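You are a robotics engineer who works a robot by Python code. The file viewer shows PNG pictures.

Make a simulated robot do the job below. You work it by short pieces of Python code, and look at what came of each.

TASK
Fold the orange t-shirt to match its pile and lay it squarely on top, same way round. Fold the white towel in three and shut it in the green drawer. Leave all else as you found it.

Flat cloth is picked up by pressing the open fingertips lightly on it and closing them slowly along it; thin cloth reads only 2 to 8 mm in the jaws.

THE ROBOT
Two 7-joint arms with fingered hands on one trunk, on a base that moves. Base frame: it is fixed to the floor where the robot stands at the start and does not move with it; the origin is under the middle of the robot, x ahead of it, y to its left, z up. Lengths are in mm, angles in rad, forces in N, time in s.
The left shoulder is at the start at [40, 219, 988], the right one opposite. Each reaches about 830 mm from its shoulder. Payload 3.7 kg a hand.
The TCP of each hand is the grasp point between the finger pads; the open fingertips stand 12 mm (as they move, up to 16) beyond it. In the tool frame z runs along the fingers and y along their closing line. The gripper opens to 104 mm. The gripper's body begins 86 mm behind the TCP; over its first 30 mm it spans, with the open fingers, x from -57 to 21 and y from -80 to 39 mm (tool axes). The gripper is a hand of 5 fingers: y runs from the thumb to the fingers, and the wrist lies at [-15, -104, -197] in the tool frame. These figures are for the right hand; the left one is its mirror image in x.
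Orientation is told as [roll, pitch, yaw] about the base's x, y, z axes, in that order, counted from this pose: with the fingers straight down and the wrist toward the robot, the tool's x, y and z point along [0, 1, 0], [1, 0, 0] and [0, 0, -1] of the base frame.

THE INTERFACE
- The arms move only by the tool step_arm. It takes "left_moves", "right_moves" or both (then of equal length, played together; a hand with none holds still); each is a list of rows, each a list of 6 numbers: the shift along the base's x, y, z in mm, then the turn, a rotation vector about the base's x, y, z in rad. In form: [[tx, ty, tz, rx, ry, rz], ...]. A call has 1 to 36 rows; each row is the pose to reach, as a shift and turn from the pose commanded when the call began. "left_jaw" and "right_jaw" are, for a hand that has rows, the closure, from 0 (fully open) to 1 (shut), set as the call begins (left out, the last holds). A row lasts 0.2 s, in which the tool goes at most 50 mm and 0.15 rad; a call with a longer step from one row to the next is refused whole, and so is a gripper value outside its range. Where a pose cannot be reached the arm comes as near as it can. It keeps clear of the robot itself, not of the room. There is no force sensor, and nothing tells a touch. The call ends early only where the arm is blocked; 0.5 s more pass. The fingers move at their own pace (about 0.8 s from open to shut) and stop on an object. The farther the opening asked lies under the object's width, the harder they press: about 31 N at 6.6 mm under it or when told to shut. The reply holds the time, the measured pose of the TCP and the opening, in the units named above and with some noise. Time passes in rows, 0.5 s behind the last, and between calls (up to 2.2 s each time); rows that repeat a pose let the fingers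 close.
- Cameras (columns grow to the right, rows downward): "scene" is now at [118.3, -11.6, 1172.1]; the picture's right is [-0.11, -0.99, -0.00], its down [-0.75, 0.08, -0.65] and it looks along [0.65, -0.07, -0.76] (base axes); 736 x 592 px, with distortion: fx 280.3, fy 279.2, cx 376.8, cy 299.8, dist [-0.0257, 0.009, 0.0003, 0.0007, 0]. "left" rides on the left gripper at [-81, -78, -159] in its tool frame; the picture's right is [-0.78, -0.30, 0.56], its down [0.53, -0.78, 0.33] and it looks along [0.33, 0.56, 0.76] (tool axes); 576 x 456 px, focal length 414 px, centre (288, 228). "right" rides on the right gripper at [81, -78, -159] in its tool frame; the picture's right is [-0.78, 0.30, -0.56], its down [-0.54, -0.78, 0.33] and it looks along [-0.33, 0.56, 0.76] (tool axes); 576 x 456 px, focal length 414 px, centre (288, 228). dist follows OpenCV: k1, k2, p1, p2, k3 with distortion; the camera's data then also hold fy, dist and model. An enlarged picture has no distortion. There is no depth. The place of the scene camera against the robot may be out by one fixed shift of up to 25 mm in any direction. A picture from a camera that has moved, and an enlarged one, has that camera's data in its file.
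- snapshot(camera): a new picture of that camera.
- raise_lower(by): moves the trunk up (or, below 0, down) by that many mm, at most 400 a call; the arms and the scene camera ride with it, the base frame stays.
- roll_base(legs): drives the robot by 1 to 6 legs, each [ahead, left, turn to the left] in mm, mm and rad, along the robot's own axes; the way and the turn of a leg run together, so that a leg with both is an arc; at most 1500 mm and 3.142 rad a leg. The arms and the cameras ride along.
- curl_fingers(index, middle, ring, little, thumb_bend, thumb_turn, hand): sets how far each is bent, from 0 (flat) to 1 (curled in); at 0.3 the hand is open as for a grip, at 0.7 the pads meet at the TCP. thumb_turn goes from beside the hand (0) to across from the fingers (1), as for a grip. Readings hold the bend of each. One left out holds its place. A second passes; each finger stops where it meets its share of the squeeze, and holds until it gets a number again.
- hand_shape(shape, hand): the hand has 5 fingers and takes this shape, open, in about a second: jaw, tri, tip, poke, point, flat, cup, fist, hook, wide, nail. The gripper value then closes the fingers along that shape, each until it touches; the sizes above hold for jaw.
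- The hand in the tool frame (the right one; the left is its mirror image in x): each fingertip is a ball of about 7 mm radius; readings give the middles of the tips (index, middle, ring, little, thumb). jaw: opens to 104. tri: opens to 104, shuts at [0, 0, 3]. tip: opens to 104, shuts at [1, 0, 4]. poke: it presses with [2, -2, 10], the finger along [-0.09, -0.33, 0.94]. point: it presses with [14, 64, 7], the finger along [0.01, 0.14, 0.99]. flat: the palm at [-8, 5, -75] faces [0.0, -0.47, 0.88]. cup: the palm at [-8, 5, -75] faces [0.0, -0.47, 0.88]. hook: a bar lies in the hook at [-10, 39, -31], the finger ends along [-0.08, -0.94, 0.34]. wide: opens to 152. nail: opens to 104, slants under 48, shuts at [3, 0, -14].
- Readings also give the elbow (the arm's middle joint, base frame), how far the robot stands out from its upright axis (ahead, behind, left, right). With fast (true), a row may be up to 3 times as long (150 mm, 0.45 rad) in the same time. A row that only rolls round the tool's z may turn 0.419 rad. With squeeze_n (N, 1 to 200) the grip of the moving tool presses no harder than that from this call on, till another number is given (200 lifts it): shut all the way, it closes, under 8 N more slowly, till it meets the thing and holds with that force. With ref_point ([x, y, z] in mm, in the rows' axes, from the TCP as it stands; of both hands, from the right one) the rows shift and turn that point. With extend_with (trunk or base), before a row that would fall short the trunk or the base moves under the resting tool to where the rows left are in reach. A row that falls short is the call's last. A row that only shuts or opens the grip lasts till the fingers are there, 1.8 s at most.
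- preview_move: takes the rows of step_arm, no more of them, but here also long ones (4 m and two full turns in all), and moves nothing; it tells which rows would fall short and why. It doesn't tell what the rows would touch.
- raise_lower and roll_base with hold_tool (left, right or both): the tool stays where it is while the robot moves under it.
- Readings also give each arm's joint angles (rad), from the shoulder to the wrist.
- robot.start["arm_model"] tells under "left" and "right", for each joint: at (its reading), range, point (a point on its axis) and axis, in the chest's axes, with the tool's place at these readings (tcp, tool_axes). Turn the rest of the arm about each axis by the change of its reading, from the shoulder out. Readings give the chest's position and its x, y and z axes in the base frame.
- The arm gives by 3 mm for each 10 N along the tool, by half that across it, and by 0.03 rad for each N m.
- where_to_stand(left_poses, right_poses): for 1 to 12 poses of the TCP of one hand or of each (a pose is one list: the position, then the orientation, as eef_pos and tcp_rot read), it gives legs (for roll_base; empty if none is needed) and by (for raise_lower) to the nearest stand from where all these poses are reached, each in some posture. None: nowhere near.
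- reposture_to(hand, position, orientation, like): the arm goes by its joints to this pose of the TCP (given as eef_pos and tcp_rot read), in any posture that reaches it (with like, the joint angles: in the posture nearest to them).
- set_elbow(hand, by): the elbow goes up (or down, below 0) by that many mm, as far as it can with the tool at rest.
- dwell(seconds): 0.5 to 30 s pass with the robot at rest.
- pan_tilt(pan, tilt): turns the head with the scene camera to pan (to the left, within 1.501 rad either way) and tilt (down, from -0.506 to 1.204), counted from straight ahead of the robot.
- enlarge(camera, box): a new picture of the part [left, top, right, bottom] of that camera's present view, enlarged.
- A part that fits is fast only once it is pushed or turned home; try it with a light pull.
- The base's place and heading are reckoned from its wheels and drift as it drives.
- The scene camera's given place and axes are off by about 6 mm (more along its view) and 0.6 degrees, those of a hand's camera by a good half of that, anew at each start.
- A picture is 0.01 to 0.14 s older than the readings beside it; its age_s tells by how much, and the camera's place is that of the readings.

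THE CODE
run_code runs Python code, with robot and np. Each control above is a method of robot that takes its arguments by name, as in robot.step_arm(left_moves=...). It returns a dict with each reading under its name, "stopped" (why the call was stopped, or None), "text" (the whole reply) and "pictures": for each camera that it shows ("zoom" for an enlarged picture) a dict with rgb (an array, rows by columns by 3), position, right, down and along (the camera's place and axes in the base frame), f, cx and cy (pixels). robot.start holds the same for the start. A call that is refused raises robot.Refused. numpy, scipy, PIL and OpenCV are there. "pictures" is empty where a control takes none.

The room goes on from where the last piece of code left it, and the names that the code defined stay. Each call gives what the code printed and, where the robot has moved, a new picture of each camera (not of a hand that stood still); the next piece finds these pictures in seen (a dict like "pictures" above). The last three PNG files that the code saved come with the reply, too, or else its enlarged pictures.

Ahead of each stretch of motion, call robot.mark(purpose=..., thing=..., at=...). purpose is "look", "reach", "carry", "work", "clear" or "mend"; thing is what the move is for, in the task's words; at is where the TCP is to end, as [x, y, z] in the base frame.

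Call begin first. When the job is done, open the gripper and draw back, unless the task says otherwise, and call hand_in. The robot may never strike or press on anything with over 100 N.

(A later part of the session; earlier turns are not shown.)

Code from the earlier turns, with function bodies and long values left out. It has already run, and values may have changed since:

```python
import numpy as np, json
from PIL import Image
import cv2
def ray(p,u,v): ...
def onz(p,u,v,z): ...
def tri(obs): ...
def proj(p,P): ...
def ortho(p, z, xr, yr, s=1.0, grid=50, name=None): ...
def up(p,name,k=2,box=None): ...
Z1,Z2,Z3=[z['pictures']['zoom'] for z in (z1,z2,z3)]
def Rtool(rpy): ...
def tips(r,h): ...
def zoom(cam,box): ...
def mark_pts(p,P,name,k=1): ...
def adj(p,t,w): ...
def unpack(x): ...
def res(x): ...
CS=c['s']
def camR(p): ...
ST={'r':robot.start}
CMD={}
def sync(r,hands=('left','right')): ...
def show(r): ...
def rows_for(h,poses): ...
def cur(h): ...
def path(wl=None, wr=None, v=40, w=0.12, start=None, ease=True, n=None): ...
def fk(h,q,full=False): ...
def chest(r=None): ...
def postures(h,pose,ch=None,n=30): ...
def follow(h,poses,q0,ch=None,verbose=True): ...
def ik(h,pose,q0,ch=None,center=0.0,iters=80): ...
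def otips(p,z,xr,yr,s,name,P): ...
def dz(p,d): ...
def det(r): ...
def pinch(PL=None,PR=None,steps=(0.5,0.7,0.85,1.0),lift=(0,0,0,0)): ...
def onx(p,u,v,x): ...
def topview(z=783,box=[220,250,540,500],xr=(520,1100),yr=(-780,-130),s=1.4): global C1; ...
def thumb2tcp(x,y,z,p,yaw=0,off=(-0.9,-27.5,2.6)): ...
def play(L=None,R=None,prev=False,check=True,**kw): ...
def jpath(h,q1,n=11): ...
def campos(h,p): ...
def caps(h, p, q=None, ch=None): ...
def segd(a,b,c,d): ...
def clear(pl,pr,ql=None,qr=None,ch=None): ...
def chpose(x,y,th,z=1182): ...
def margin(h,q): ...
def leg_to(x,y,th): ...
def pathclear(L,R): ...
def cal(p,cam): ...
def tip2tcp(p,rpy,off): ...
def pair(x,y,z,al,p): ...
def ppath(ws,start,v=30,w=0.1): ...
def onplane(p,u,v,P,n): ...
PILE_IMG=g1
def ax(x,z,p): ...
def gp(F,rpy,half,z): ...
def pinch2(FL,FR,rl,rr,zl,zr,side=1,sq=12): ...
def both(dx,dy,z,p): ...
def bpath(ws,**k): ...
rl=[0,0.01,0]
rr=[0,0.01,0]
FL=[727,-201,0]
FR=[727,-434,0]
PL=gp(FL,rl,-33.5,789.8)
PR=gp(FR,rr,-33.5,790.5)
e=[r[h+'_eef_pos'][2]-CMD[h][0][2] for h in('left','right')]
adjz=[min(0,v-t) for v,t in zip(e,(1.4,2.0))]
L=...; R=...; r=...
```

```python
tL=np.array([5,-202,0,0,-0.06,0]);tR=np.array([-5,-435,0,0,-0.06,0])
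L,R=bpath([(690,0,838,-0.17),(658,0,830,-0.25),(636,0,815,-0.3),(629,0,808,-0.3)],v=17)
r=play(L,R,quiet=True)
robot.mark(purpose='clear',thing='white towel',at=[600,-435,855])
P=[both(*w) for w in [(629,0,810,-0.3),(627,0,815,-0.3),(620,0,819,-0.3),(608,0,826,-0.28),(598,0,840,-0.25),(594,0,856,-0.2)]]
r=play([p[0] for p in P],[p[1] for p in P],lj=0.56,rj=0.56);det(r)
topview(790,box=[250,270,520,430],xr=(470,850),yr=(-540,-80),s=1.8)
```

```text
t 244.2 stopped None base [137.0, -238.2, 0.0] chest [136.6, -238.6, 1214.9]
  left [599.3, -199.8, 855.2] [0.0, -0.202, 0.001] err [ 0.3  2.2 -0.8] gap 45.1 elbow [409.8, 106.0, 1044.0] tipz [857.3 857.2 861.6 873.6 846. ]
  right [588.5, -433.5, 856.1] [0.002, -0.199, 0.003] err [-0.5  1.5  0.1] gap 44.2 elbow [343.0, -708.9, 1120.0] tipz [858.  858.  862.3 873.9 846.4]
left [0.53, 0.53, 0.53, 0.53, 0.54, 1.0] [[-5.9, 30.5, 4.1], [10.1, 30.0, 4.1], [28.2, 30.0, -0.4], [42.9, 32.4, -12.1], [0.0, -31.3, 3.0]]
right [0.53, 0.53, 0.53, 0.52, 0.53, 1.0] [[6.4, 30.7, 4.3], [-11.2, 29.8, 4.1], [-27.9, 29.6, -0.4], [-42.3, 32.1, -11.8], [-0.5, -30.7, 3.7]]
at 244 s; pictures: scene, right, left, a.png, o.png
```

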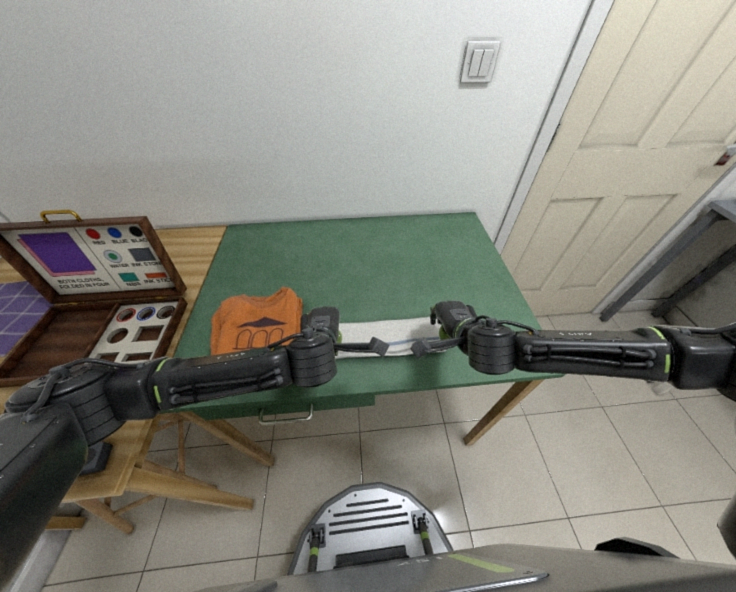

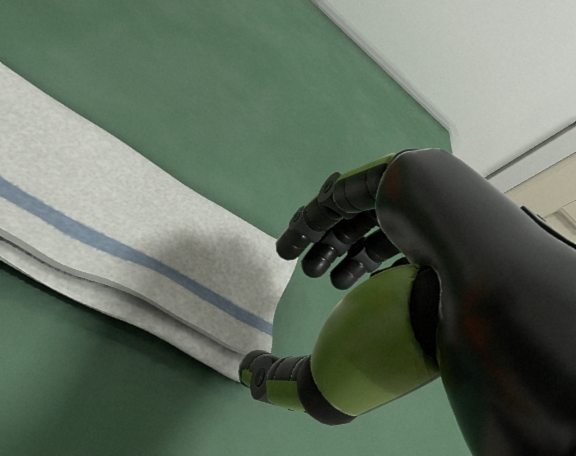

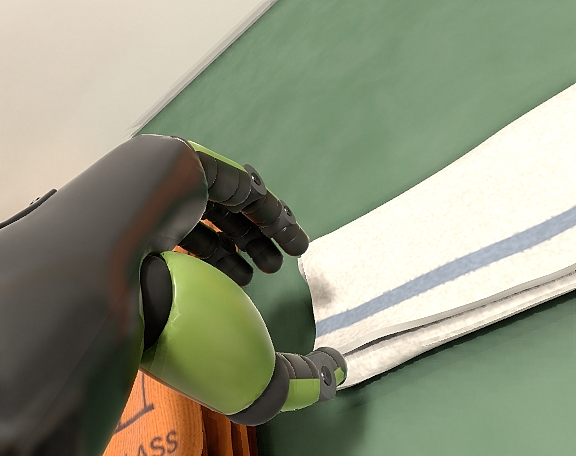

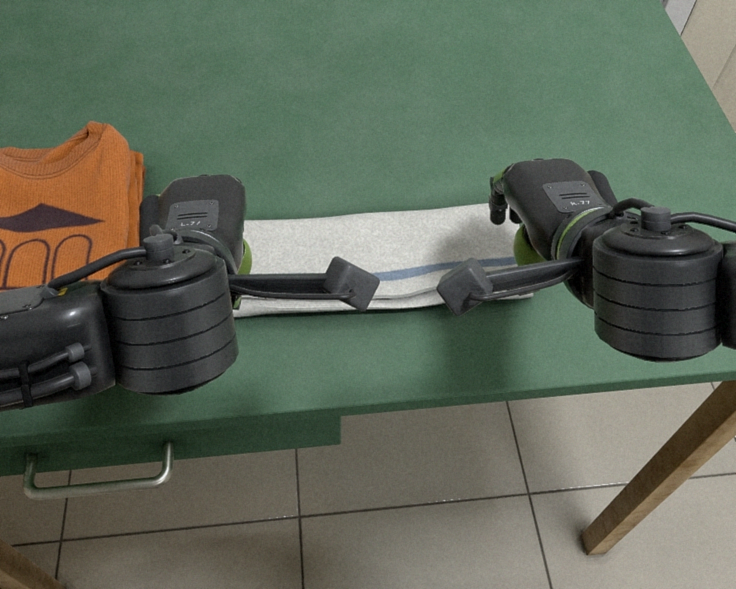

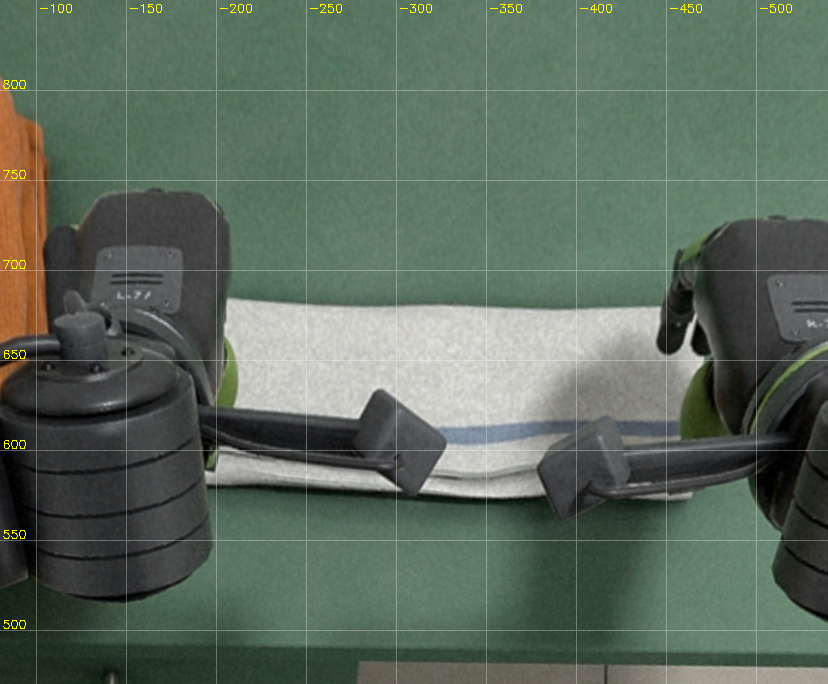

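```python
H1=zoom('scene',[180,385,390,445]);h1=cal(H1,'scene');Image.fromarray(H1['rgb']).save('a.png')
H2=zoom('scene',[245,392,325,436]);h2=cal(H2,'scene');Image.fromarray(H2['rgb']).save('b.png')
Image.fromarray(cv2.resize(PILE_IMG['rgb'][430:570,330:580],None,fx=3,fy=3,interpolation=cv2.INTER_CUBIC)).save('c.png')
```

```text
at 244 s; pictures: a.png, b.png, c.png
```

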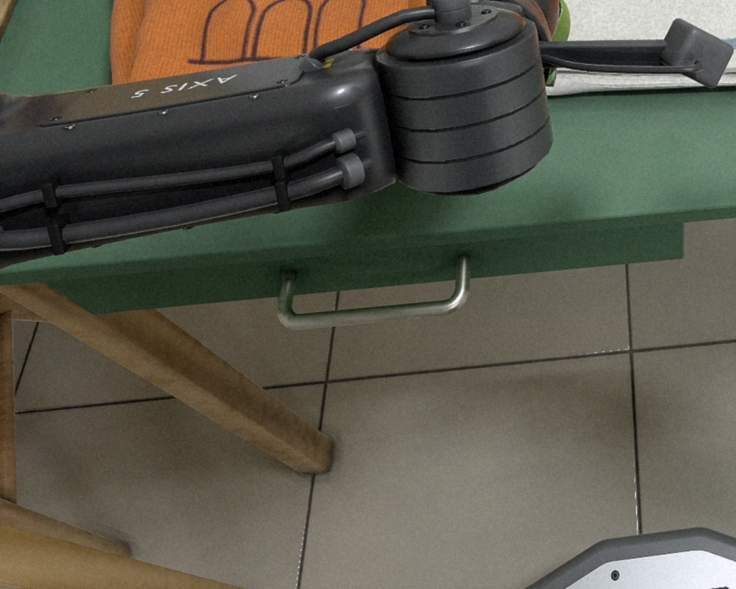

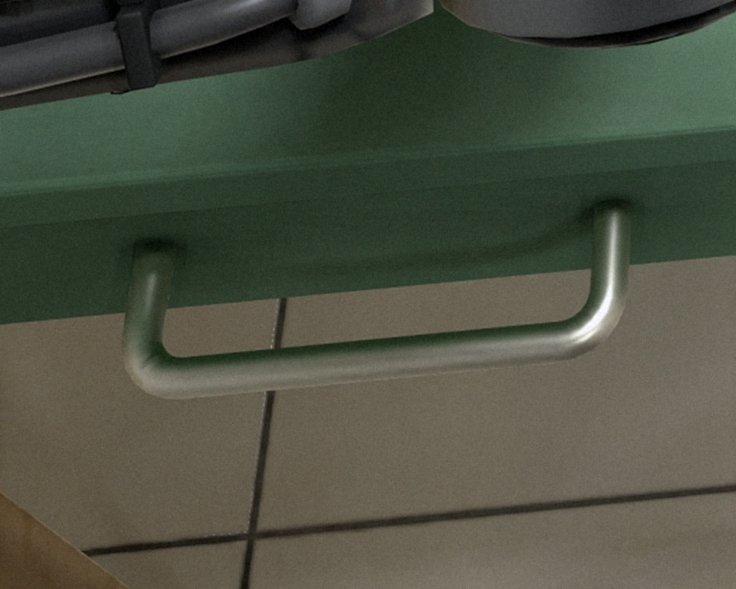

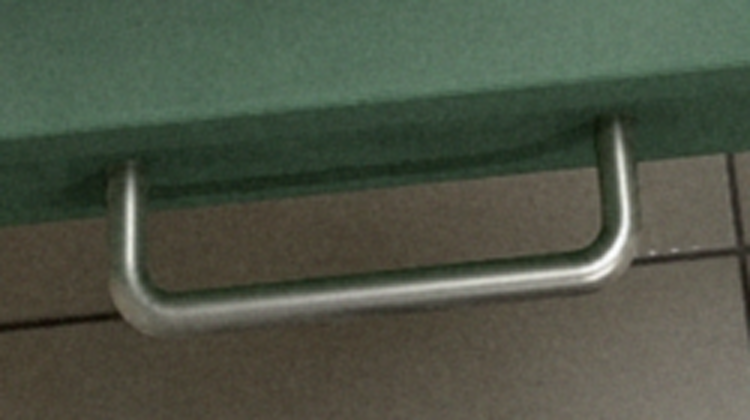

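```python
z3=adj(Z3,*CS);pi_=PILE_IMG
c3=lambda u,v:(330+u/3,430+v/3)
print('baseL',tri([(z3,326,299),(h2,156,250),(pi_,*c3(128,168))]),tri([(z3,326,299),(h2,156,250)]))
print('baseR',tri([(z3,478,288),(h2,613,213),(pi_,*c3(612,128))]))
print('cornerL',tri([(z3,331,327),(h2,152,369),(pi_,*c3(138,303))]),tri([(z3,331,327),(h2,152,369)]))
print('cornerR',tri([(z3,481,316),(h2,598,328),(pi_,*c3(610,262))]))
print('front low R',tri([(z3,651,306),(h1,683,259)]),'front low L',tri([(z3,143,347),(h1,87,312)]))
for z in (700,706,712,718):print(z,onz(h2,152,369,z).round(),onz(h2,598,328,z).round(),onz(h2,380,357,z).round(),onz(h2,156,250,z).round())
print('table edge',onz(h2,380,158,779).round())
```

```text
baseL (array([509. ,  -4. , 698.9]), [np.float64(1.1), np.float64(1.6), np.float64(0.7)]) (array([510.2,  -3.7, 697.5]), [np.float64(1.2), np.float64(1.2)])
baseR (array([ 504.5, -125.8,  702.2]), [np.float64(1.7), np.float64(1.6), np.float64(1.2)])
cornerL (array([478.3,  -7. , 700.4]), [np.float64(0.3), np.float64(0.9), np.float64(1.0)]) (array([479.4,  -7. , 699.1]), [np.float64(0.2), np.float64(0.2)])
cornerR (array([ 474.5, -122.5,  703.5]), [np.float64(1.7), np.float64(1.5), np.float64(2.2)])
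front low R (array([ 503.3, -281.7,  658.9]), [np.float64(1.0), np.float64(1.0)]) front low L (array([512.8, 153.7, 653.2]), [np.float64(2.8), np.float64(2.8)])
700 [479.  -7. 700.] [ 477. -122.  700.] [476. -66. 700.] [510.  -4. 700.]
706 [477.  -9. 706.] [ 475. -123.  706.] [474. -68. 706.] [508.  -6. 706.]
712 [475. -11. 712.] [ 473. -125.  712.] [472. -69. 712.] [506.  -8. 712.]
718 [473. -14. 718.] [ 471. -126.  718.] [470. -71. 718.] [504. -10. 718.]
table edge [498. -83. 779.]
at 244 s; pictures: none, as the robot has not moved
```

```python
robot.mark(purpose='reach',thing='green drawer',at=[478,-70,698])
r=robot.roll_base(legs=[leg_to(-60,-225,0.0)]);sync(r);show(r)
L,_=path([[405,-130,820,0,-0.45,0],[435,-72,748,0,-0.72,0]],None,v=35)
r=play(L,None,lj=0.6,squeeze_n=30);det(r);print(r['left_joint angles'])
H3=zoom('scene',[235,310,385,410]);h3=cal(H3,'scene')
```

```text
t 246.3 stopped None base [-60.7, -225.6, 0.007] chest [-58.6, -226.3, 1214.6]
  left [404.5, -188.3, 855.3] [0.002, -0.199, -0.002] err [0. 0. 0.] gap 45.1 elbow [216.9, 117.2, 1044.1] tipz [857.3 857.2 861.7 873.7 846.2]
  right [393.2, -422.0, 856.3] [0.002, -0.201, 0.001] err [0. 0. 0.] gap 44.2 elbow [148.0, -697.1, 1120.0] tipz [858.2 858.2 862.5 874.2 846.5]
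t 248.2 stopped None base [-60.6, -225.6, 0.007] chest [-58.3, -225.8, 1214.8]
  left [434.8, -71.2, 747.8] [-0.002, -0.715, 0.003] err [-0.2  0.8 -0.2] gap 41.9 elbow [141.0, 166.0, 1002.0] tipz [763.1 763.5 766.6 776.1 728.5]
  right [393.7, -421.4, 856.5] [0.002, -0.201, 0.001] err [0.5 0.6 0.2] gap 44.2 elbow [148.0, -697.1, 1120.0] tipz [858.4 858.4 862.7 874.4 846.7]
left [0.54, 0.54, 0.54, 0.54, 0.53, 1.0] [[-5.3, 27.3, 3.5], [11.1, 28.3, 3.8], [28.0, 28.4, -0.3], [42.8, 29.0, -12.4], [-0.4, -27.6, 1.6]]
right [0.53, 0.53, 0.53, 0.52, 0.53, 1.0] [[6.4, 30.7, 4.3], [-11.2, 29.8, 4.1], [-27.9, 29.6, -0.4], [-42.3, 32.1, -11.8], [-0.5, -30.7, 3.7]]
[0.661, 0.632, -1.71, 1.567, -0.852, -1.203, 2.119]
at 248 s; pictures: scene, right, left, 331_zoom.png
```

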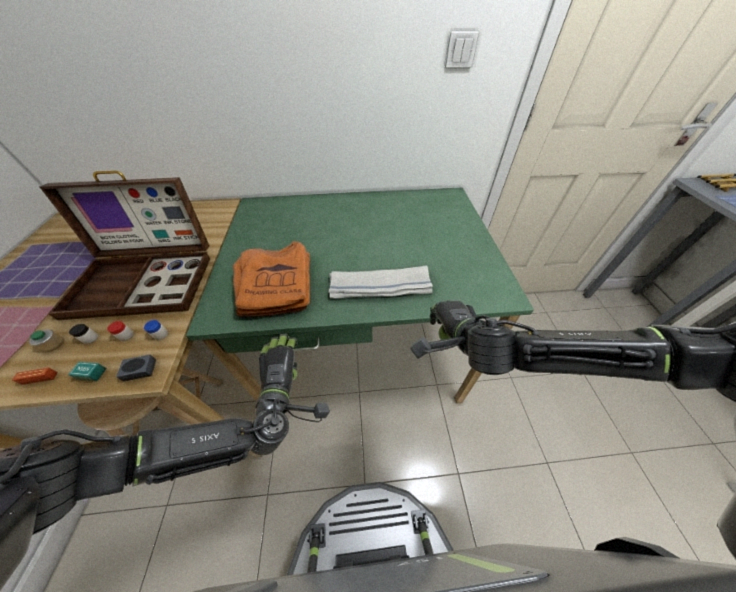

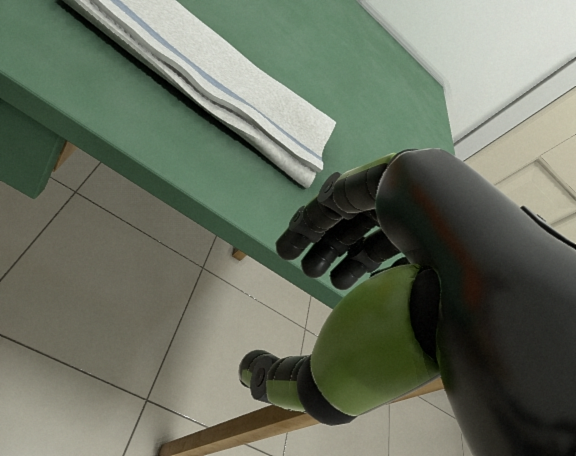

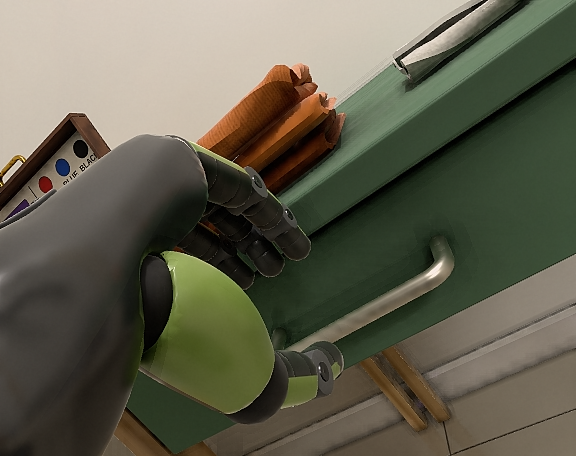

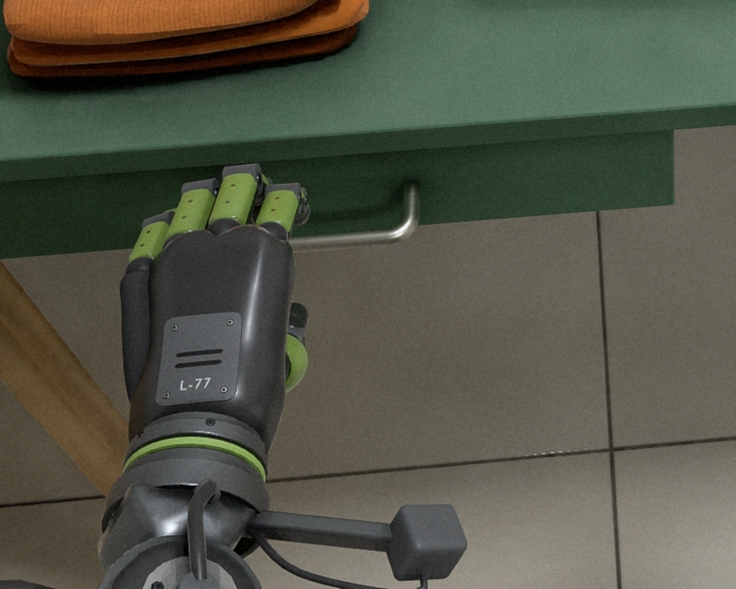

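```python
import inspect
show(ST['r'])
r1=robot.snapshot(camera='left'); r2=robot.snapshot(camera='scene')
from PIL import Image
Image.fromarray(r1['pictures']['left']['rgb']).resize((1152,912)).save('l.png')
Image.fromarray(r2['pictures']['scene']['rgb']).resize((1472,1184)).save('s.png')
```

```text
t 248.2 stopped None base [-60.6, -225.6, 0.007] chest [-58.3, -225.8, 1214.8]
  left [434.8, -71.2, 747.8] [-0.002, -0.715, 0.003] err [-0.2  0.8 -0.2] gap 41.9 elbow [141.0, 166.0, 1002.0] tipz [763.1 763.5 766.6 776.1 728.5]
  right [393.7, -421.4, 856.5] [0.002, -0.201, 0.001] err [0.5 0.6 0.2] gap 44.2 elbow [148.0, -697.1, 1120.0] tipz [858.4 858.4 862.7 874.4 846.7]
at 248 s; pictures: l.png, s.png
```

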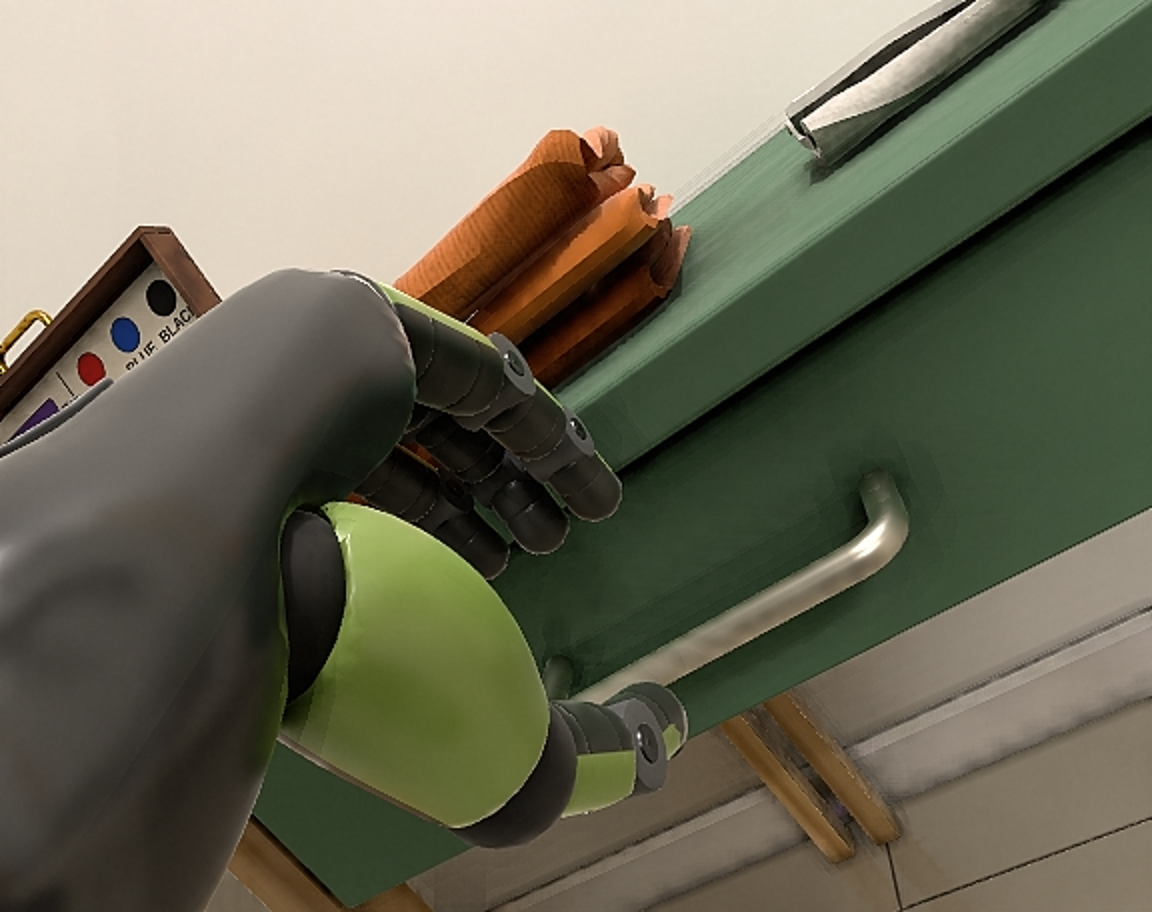

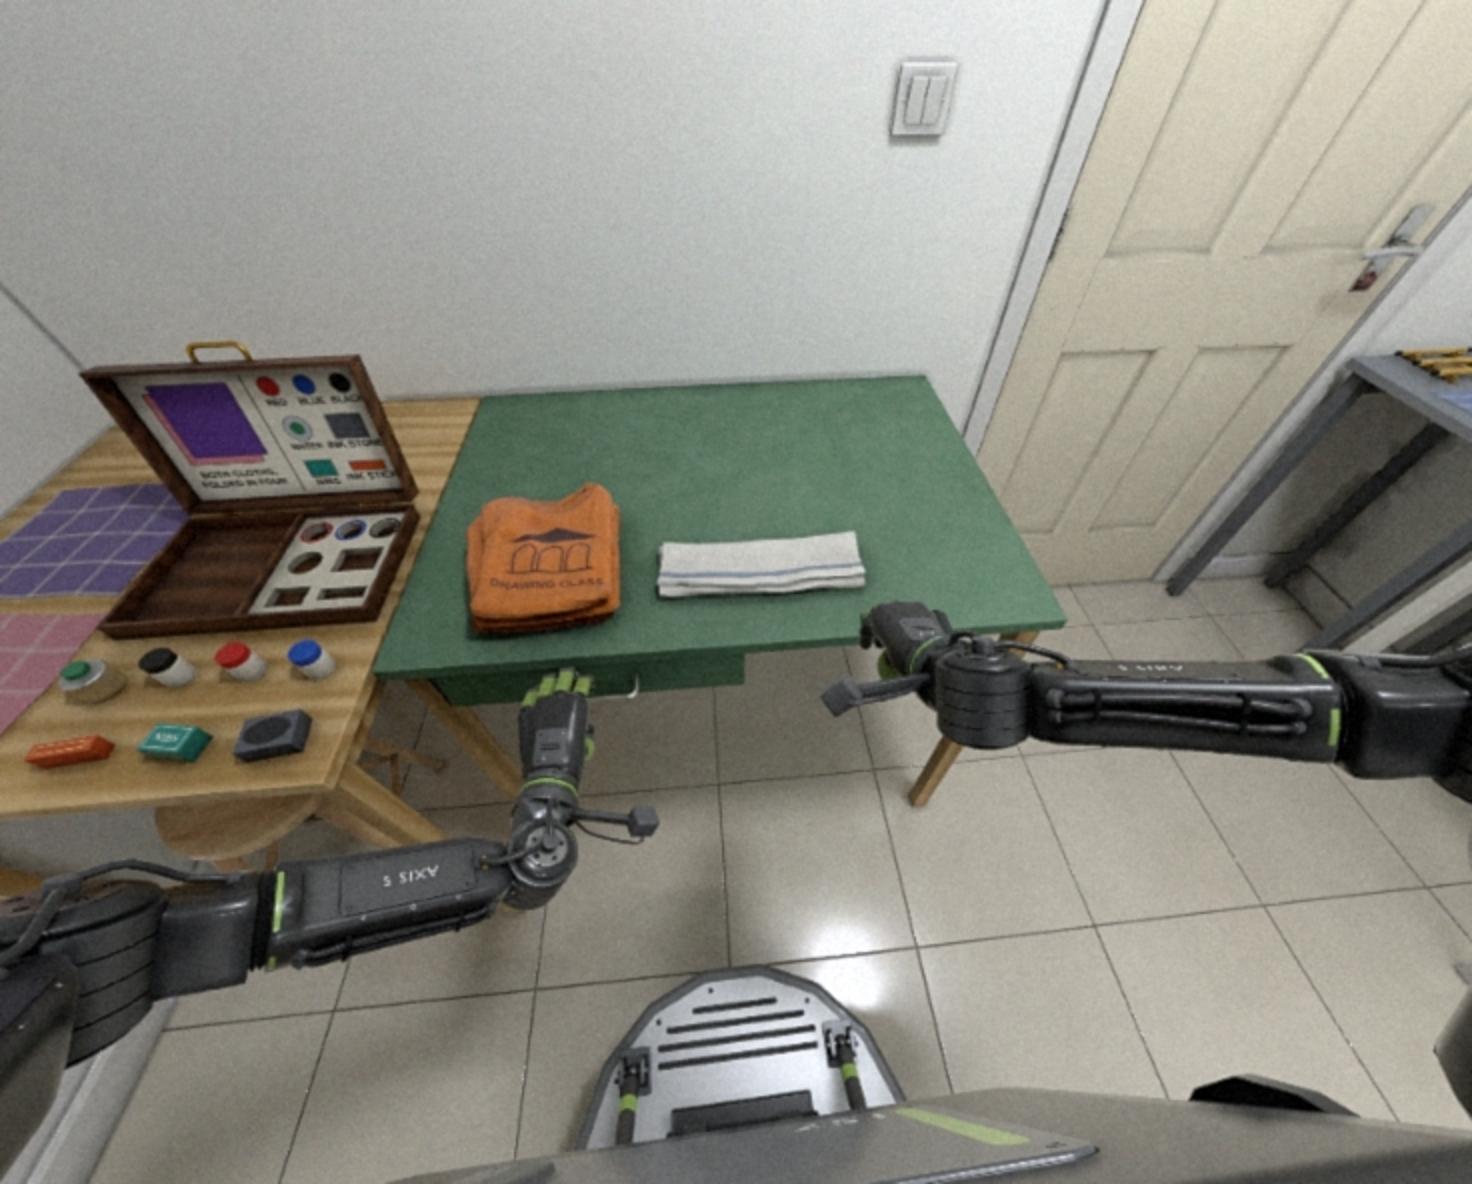

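```python
pl=cal(r1['pictures']['left'],'left')
print(tri([(pl,438,243),(h3,411,187)]))
print(tri([(pl,444,270),(h3,407,232)]))
zs=cal(zoom('scene',[240,310,360,380]),'scene')
Image.fromarray(zs['rgb']).save('zs.png'); print(zs['rgb'].shape)
def onx(p,u,v,x):
    o,d=ray(p,u,v); return (o+d*(x-o[0])/d[0]).round(1)
for x in (470,475,480): print(x,onx(pl,425,281,x),onx(pl,305,346,x))
print(onx(pl,438,243,507),onx(pl,280,333,507))
```

```text
(array([ 502.1, -127.6,  705.5]), [np.float64(1.1), np.float64(1.1)])
(array([ 472.4, -125.3,  704.9]), [np.float64(0.5), np.float64(0.5)])
(589, 736, 3)
470 [ 470.  -115.   705.8] [470.  -36.5 706.2]
475 [ 475.  -114.2  703.1] [475.  -33.7 703.5]
480 [ 480.  -113.3  700.3] [480.  -30.9 700.7]
[ 507.  -128.3  703. ] [507.   -7.4 703.7]
at 248 s; pictures: zs.png
```

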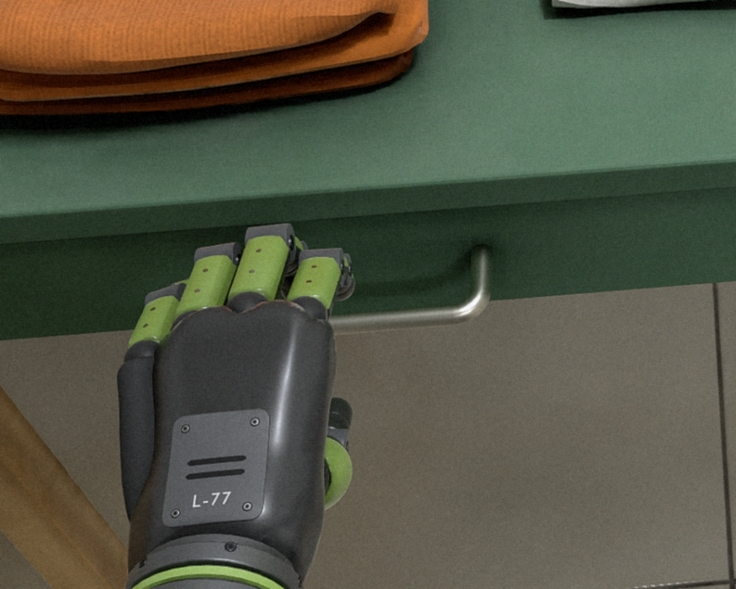

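```python
robot.mark(purpose='reach',thing='green drawer handle',at=[476,-72,700])
L,_=path([(475.5,-72,700.5,0,-0.72,0)],None,v=22)
r=play(L,None,lj=0.7,squeeze_n=30)
Image.fromarray(robot.snapshot(camera='left')['pictures']['left']['rgb']).resize((1152,912)).save('l.png')
```

```text
t 249.7 stopped None base [-60.6, -225.6, 0.007] chest [-58.7, -226.0, 1214.2]
  left [474.4, -72.1, 700.1] [-0.002, -0.719, 0.003] err [-1.1 -0.1 -0.4] gap 31.2 elbow [156.1, 123.9, 984.8] tipz [712.1 711.9 715.4 725.8 682.6]
  right [393.5, -421.7, 856.6] [0.002, -0.201, 0.001] err [0.3 0.3 0.3] gap 44.2 elbow [148.0, -697.1, 1120.0] tipz [858.5 858.5 862.8 874.5 846.8]
at 250 s; pictures: scene, left, l.png
```

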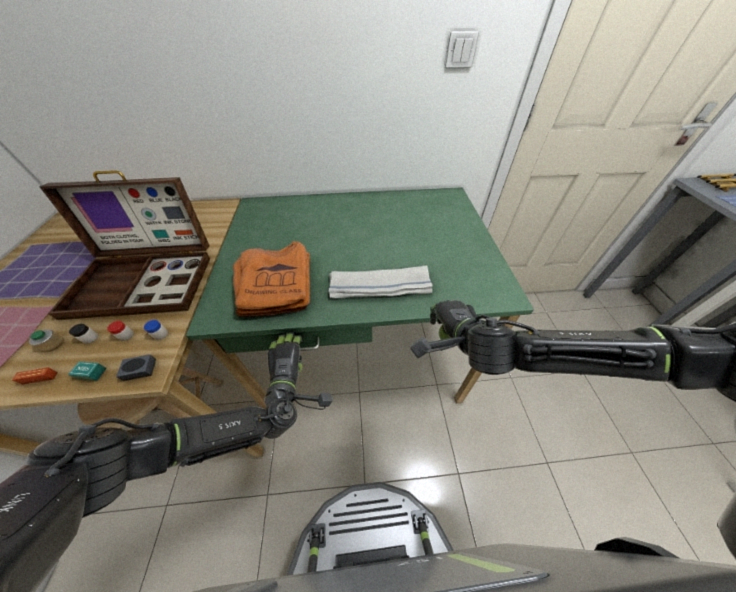

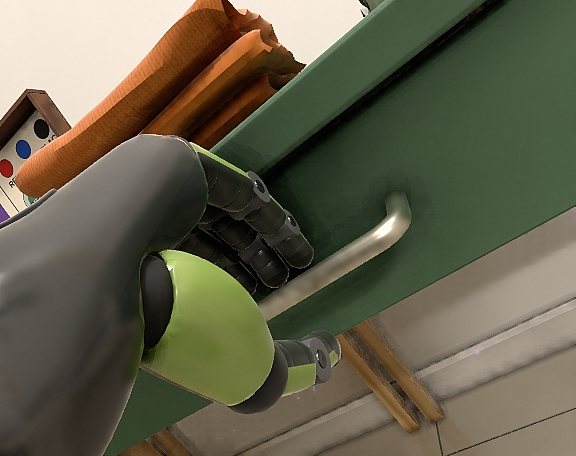

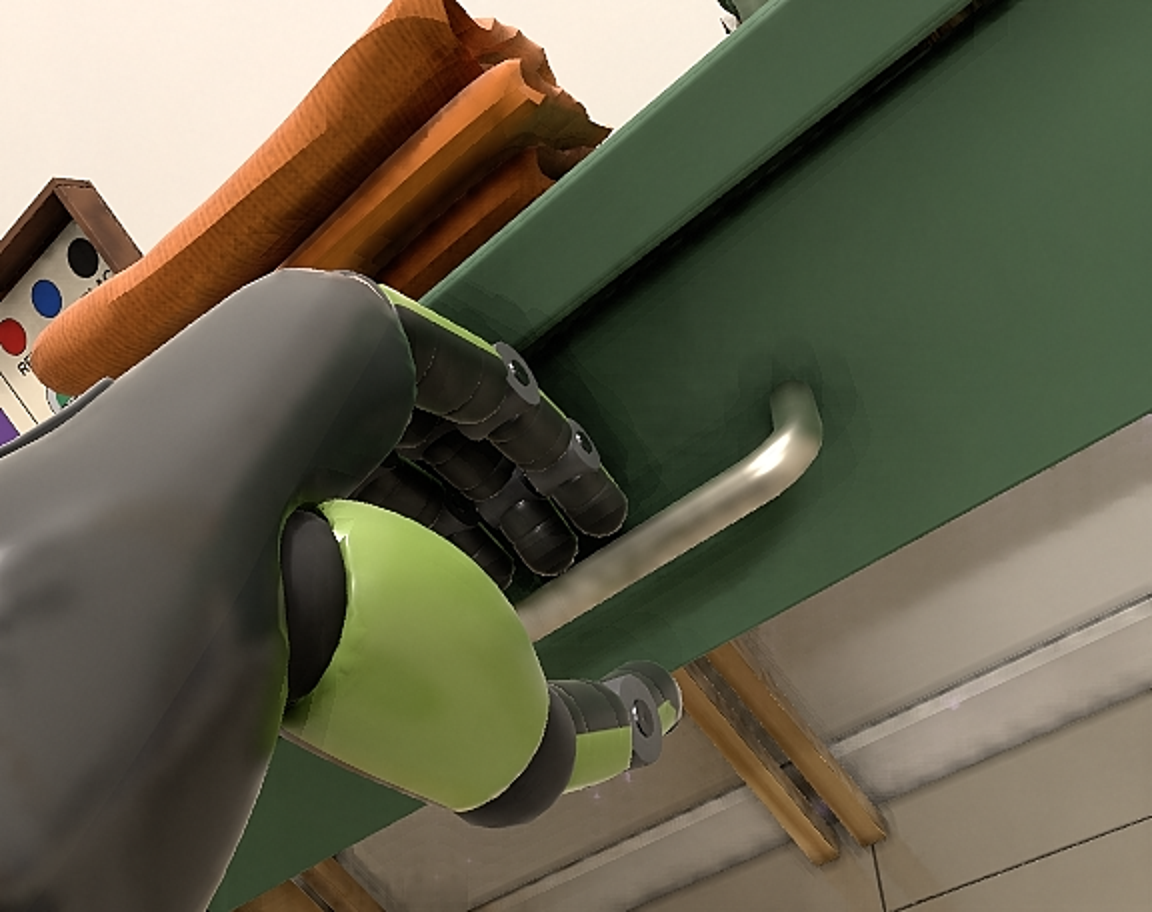

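```python
pl2=cal(seen['left'],'left')
print(tri([(pl,438,243),(pl2,397,197)]),tri([(pl,444,270),(pl2,399,224)]))
r=play([(475.5,-72,700.5,0,-0.72,0)],None,lj=1.0,squeeze_n=30);det(r)
robot.mark(purpose='work',thing='green drawer',at=[278,-72,700])
L,_=path([(445,-72,700.5,0,-0.70,0)],None,v=12)
r=play(L,None);det(r)
Image.fromarray(robot.snapshot(camera='left')['pictures']['left']['rgb']).resize((1152,912)).save('l.png')
```

```text
(array([ 492.9, -129.9,  709.8]), [np.float64(0.5), np.float64(0.5)]) (array([ 465.3, -127.3,  708.9]), [np.float64(0.7), np.float64(0.7)])
t 251.8 stopped None base [-60.5, -225.6, 0.007] chest [-56.8, -225.8, 1214.2]
  left [476.6, -70.5, 698.6] [0.014, -0.716, -0.009] err [ 1.1  1.5 -1.9] gap 1.0 elbow [157.0, 122.9, 985.0] tipz [700.3 700.4 706.8 713.7 694.7]
  right [394.2, -421.6, 856.3] [0.002, -0.199, 0.001] err [1.  0.4 0. ] gap 44.2 elbow [148.0, -697.1, 1120.0] tipz [858.2 858.2 862.5 874.1 846.6]
left [0.7, 0.71, 0.69, 0.7, 0.71, 1.0] [[-6.7, 6.2, 3.0], [10.6, 5.3, 2.4], [27.3, 10.5, -1.4], [42.4, 8.3, -12.2], [-0.3, -4.3, 1.4]]
right [0.53, 0.53, 0.53, 0.52, 0.53, 1.0] [[6.4, 30.7, 4.3], [-11.2, 29.8, 4.1], [-27.9, 29.6, -0.4], [-42.3, 32.1, -11.8], [-0.5, -30.7, 3.7]]
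t 253.0 stopped None base [-60.6, -225.6, 0.007] chest [-57.1, -225.7, 1214.2]
  left [446.1, -70.2, 698.9] [0.018, -0.703, -0.01] err [ 1.1  1.8 -1.6] gap 0.6 elbow [143.0, 136.9, 983.0] tipz [700.5 700.6 707.1 714.2 694.1]
  right [394.0, -421.7, 856.2] [0.002, -0.199, 0.001] err [ 0.8  0.3 -0.1] gap 44.2 elbow [148.0, -697.1, 1120.0] tipz [858.1 858.1 862.4 874.  846.5]
left [0.71, 0.71, 0.69, 0.7, 0.71, 1.0] [[-6.7, 6.2, 3.0], [10.6, 5.3, 2.4], [27.3, 10.5, -1.4], [42.4, 8.3, -12.2], [-1.1, -5.1, 1.9]]
right [0.53, 0.53, 0.53, 0.52, 0.53, 1.0] [[6.4, 30.7, 4.3], [-11.2, 29.8, 4.1], [-27.9, 29.6, -0.4], [-42.3, 32.1, -11.8], [-0.5, -30.7, 3.7]]
at 253 s; pictures: scene, left, l.png
```

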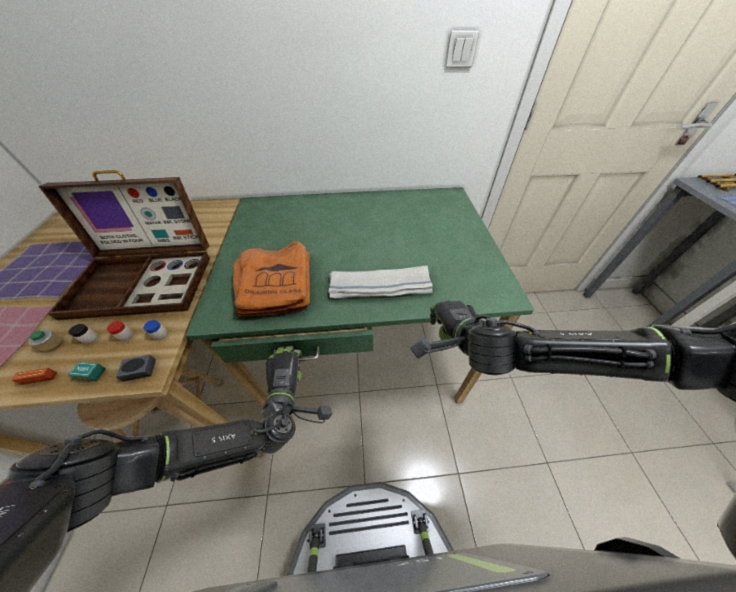

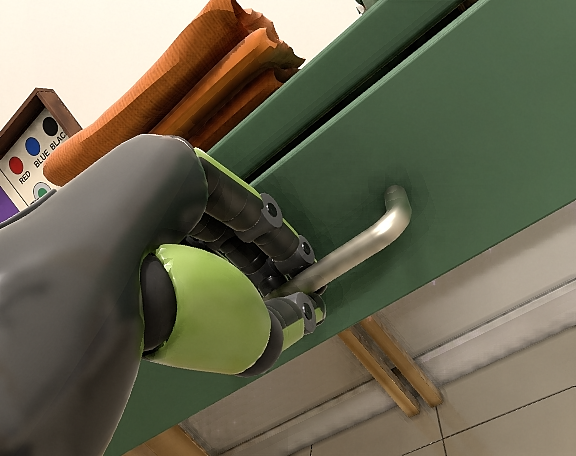

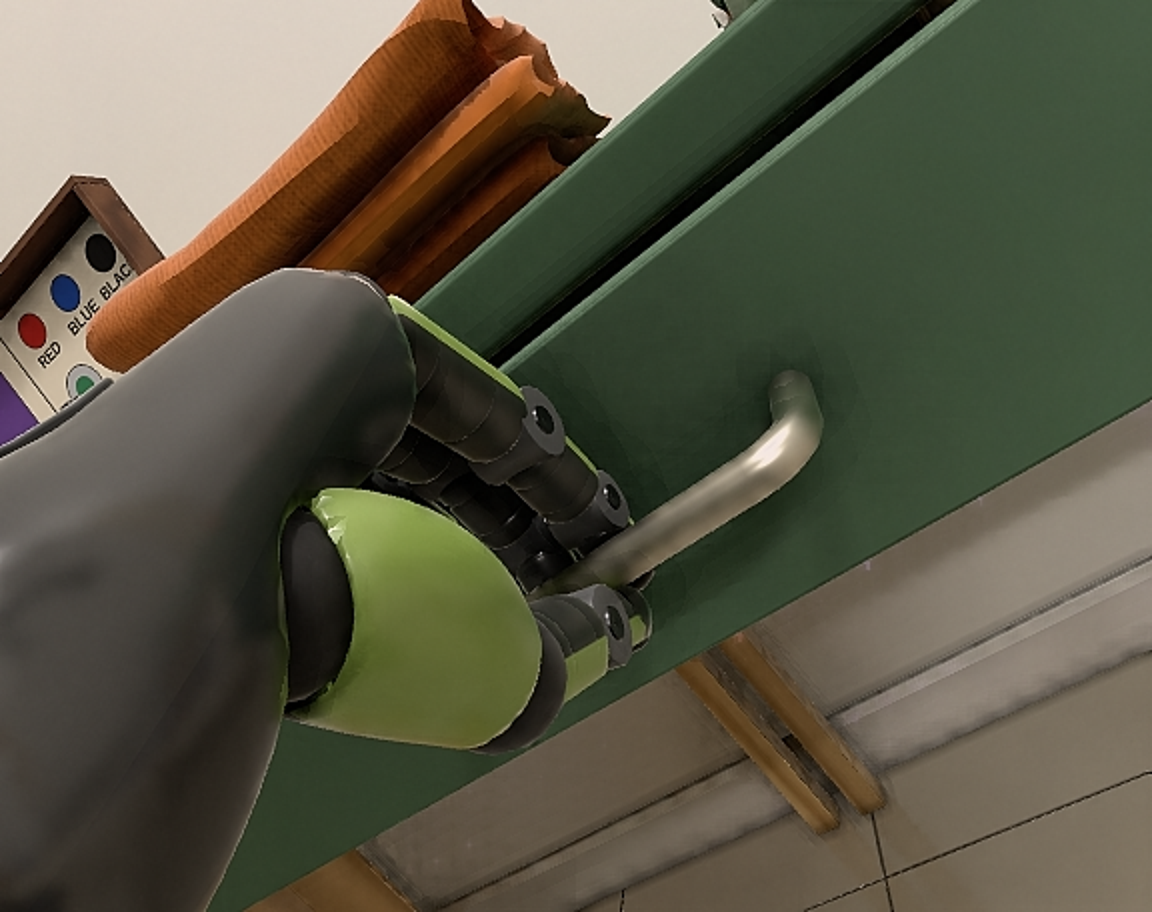

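```python
L,_=path([(325,-71.5,698.5,0,-0.55,0)],None,v=22)
r=play(L,None);det(r)
zs=cal(zoom('scene',[160,280,420,460]),'scene')
Image.fromarray(zs['rgb']).save('zs.png')
```

```text
t 254.7 stopped None base [-60.6, -225.6, 0.007] chest [-58.3, -225.5, 1214.7]
  left [326.8, -68.7, 698.9] [0.023, -0.555, -0.014] err [1.8 2.8 0.4] gap 0.5 elbow [104.0, 177.9, 987.9] tipz [699.5 699.9 706.2 714.5 695.9]
  right [393.7, -421.5, 856.2] [0.002, -0.199, 0.001] err [ 0.5  0.5 -0.1] gap 44.2 elbow [148.0, -697.1, 1120.0] tipz [858.1 858.1 862.4 874.  846.5]
left [0.71, 0.71, 0.69, 0.7, 0.71, 1.0] [[-6.7, 6.2, 3.0], [10.6, 5.3, 2.4], [27.3, 10.5, -1.4], [42.4, 8.3, -12.2], [-0.8, -3.6, 1.3]]
right [0.53, 0.53, 0.53, 0.52, 0.53, 1.0] [[6.4, 30.7, 4.3], [-11.2, 29.8, 4.1], [-27.9, 29.6, -0.4], [-42.3, 32.1, -11.8], [-0.5, -30.7, 3.7]]
at 255 s; pictures: scene, left, zs.png
```

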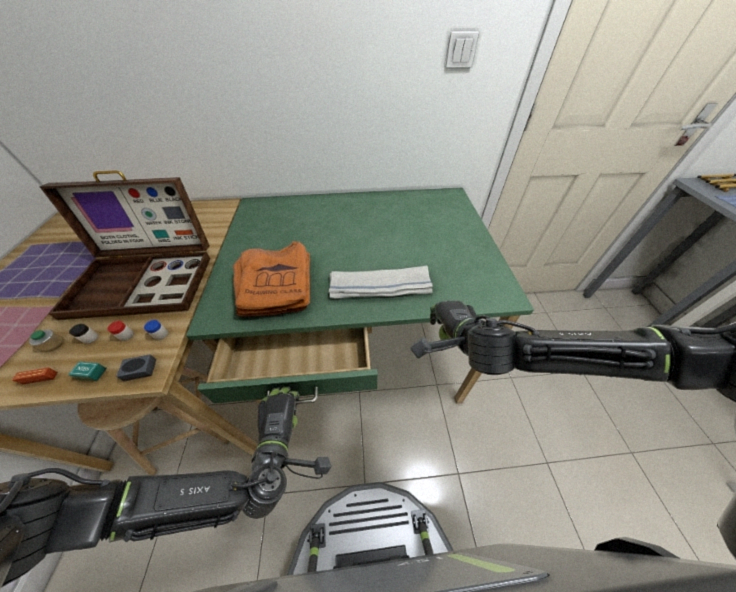

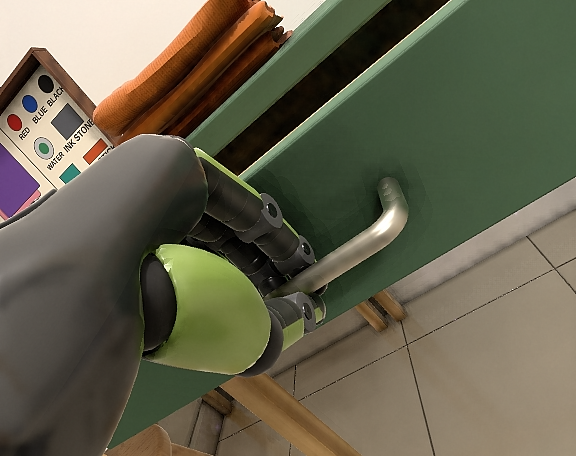

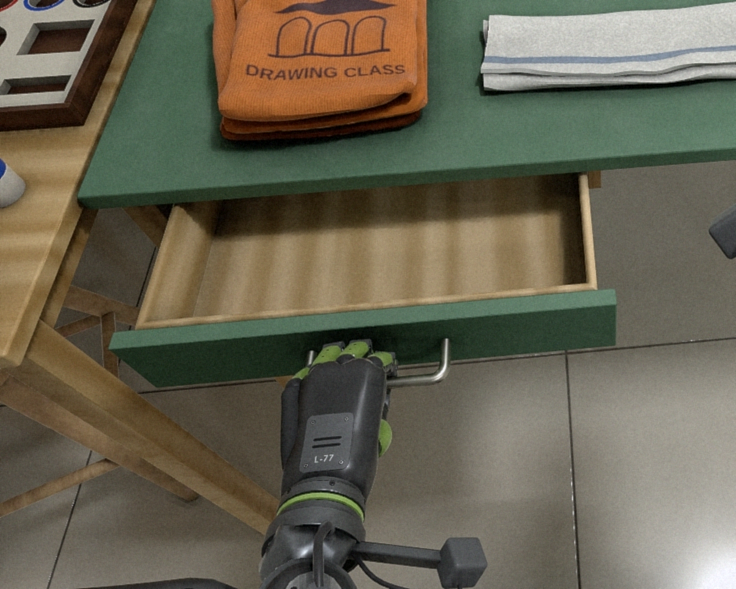

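```python
z1=cal(zoom('scene',[190,320,290,410]),'scene'); Image.fromarray(z1['rgb']).save('z1.png')
z2=cal(zoom('scene',[300,310,400,400]),'scene'); Image.fromarray(z2['rgb']).save('z2.png')
print(z1['rgb'].shape, zs['position'])
for nm,uv in dict(frontTL=(110,348),frontTLb=(114,333),frontTR=(616,305),frontTRb=(614,290),inL=(146,322),inR=(586,284),sideLfar=(184,204),sideRfar=(579,175)).items():
    print(nm,[onz(zs,*uv,z).round(0).tolist() for z in (750,740,735)])
for nm,uv in dict(floorL1=(193,315),floorL2=(222,203),frontBL=(157,387),frontBR=(616,345)).items():
    print(nm,[onz(zs,*uv,z).round(0).tolist() for z in (680,670,660)])
```

```text
(589, 736, 3) [  60.839 -244.071 1397.269]
frontTL [[361.0, 150.0, 750.0], [366.0, 156.0, 740.0], [368.0, 159.0, 735.0]]
frontTLb [[374.0, 150.0, 750.0], [379.0, 156.0, 740.0], [382.0, 159.0, 735.0]]
frontTR [[353.0, -280.0, 750.0], [358.0, -281.0, 740.0], [360.0, -281.0, 735.0]]
frontTRb [[367.0, -280.0, 750.0], [372.0, -280.0, 740.0], [374.0, -281.0, 735.0]]
inL [[381.0, 126.0, 750.0], [386.0, 131.0, 740.0], [389.0, 134.0, 735.0]]
inR [[376.0, -255.0, 750.0], [381.0, -256.0, 740.0], [383.0, -256.0, 735.0]]
sideLfar [[500.0, 121.0, 750.0], [507.0, 127.0, 740.0], [510.0, 130.0, 735.0]]
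sideRfar [[493.0, -259.0, 750.0], [499.0, -259.0, 740.0], [503.0, -259.0, 735.0]]
floorL1 [[419.0, 123.0, 680.0], [424.0, 128.0, 670.0], [429.0, 133.0, 660.0]]
floorL2 [[545.0, 121.0, 680.0], [551.0, 126.0, 670.0], [558.0, 131.0, 660.0]]
frontBL [[351.0, 139.0, 680.0], [355.0, 145.0, 670.0], [359.0, 150.0, 660.0]]
frontBR [[345.0, -279.0, 680.0], [349.0, -280.0, 670.0], [353.0, -280.0, 660.0]]
at 255 s; pictures: z1.png, z2.png
```

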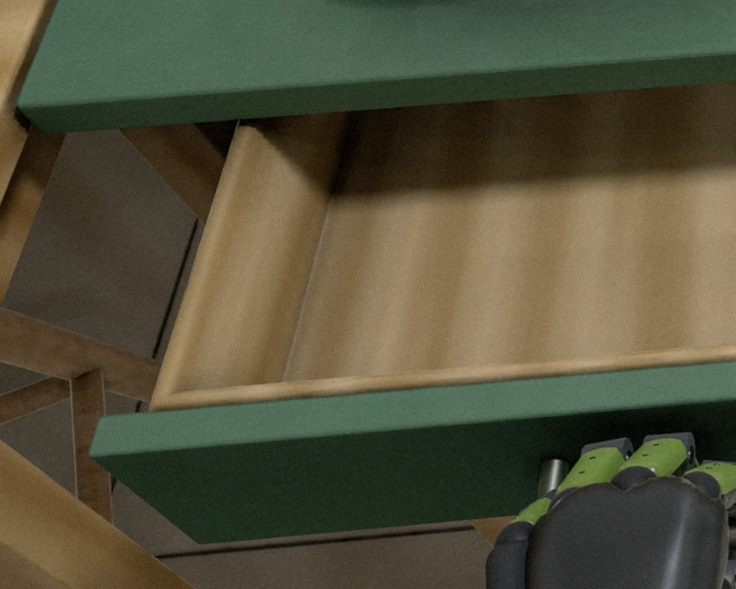

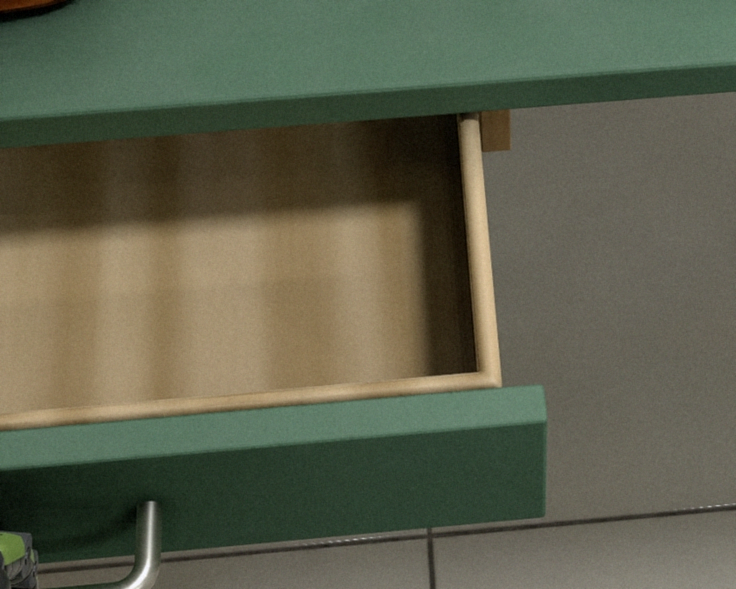

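```python
L,_=path([(270,-70,698.5,0,-0.45,0)],None,v=14)
r=play(L,None);det(r)
zs=cal(zoom('scene',[160,280,420,460]),'scene')
Image.fromarray(zs['rgb']).save('zs.png')
```

```text
t 256.2 stopped None base [-60.6, -225.7, 0.007] chest [-58.3, -225.7, 1215.1]
  left [271.4, -67.6, 698.7] [0.026, -0.452, -0.014] err [1.4 2.4 0.2] gap 0.6 elbow [88.1, 191.1, 991.0] tipz [698.1 698.5 705.2 714.3 695.9]
  right [393.7, -421.6, 856.1] [0.002, -0.199, 0.001] err [ 0.5  0.4 -0.2] gap 44.2 elbow [148.0, -697.1, 1120.0] tipz [858.  858.  862.3 873.9 846.4]
left [0.71, 0.71, 0.69, 0.71, 0.71, 1.0] [[-7.0, 4.9, 2.9], [9.6, 4.8, 2.8], [27.3, 10.5, -1.4], [42.4, 8.3, -12.2], [-0.8, -3.6, 1.3]]
right [0.53, 0.53, 0.53, 0.52, 0.53, 1.0] [[6.4, 30.7, 4.3], [-11.2, 29.8, 4.1], [-27.9, 29.6, -0.4], [-42.3, 32.1, -11.8], [-0.5, -30.7, 3.7]]
at 256 s; pictures: scene, left, zs.png
```

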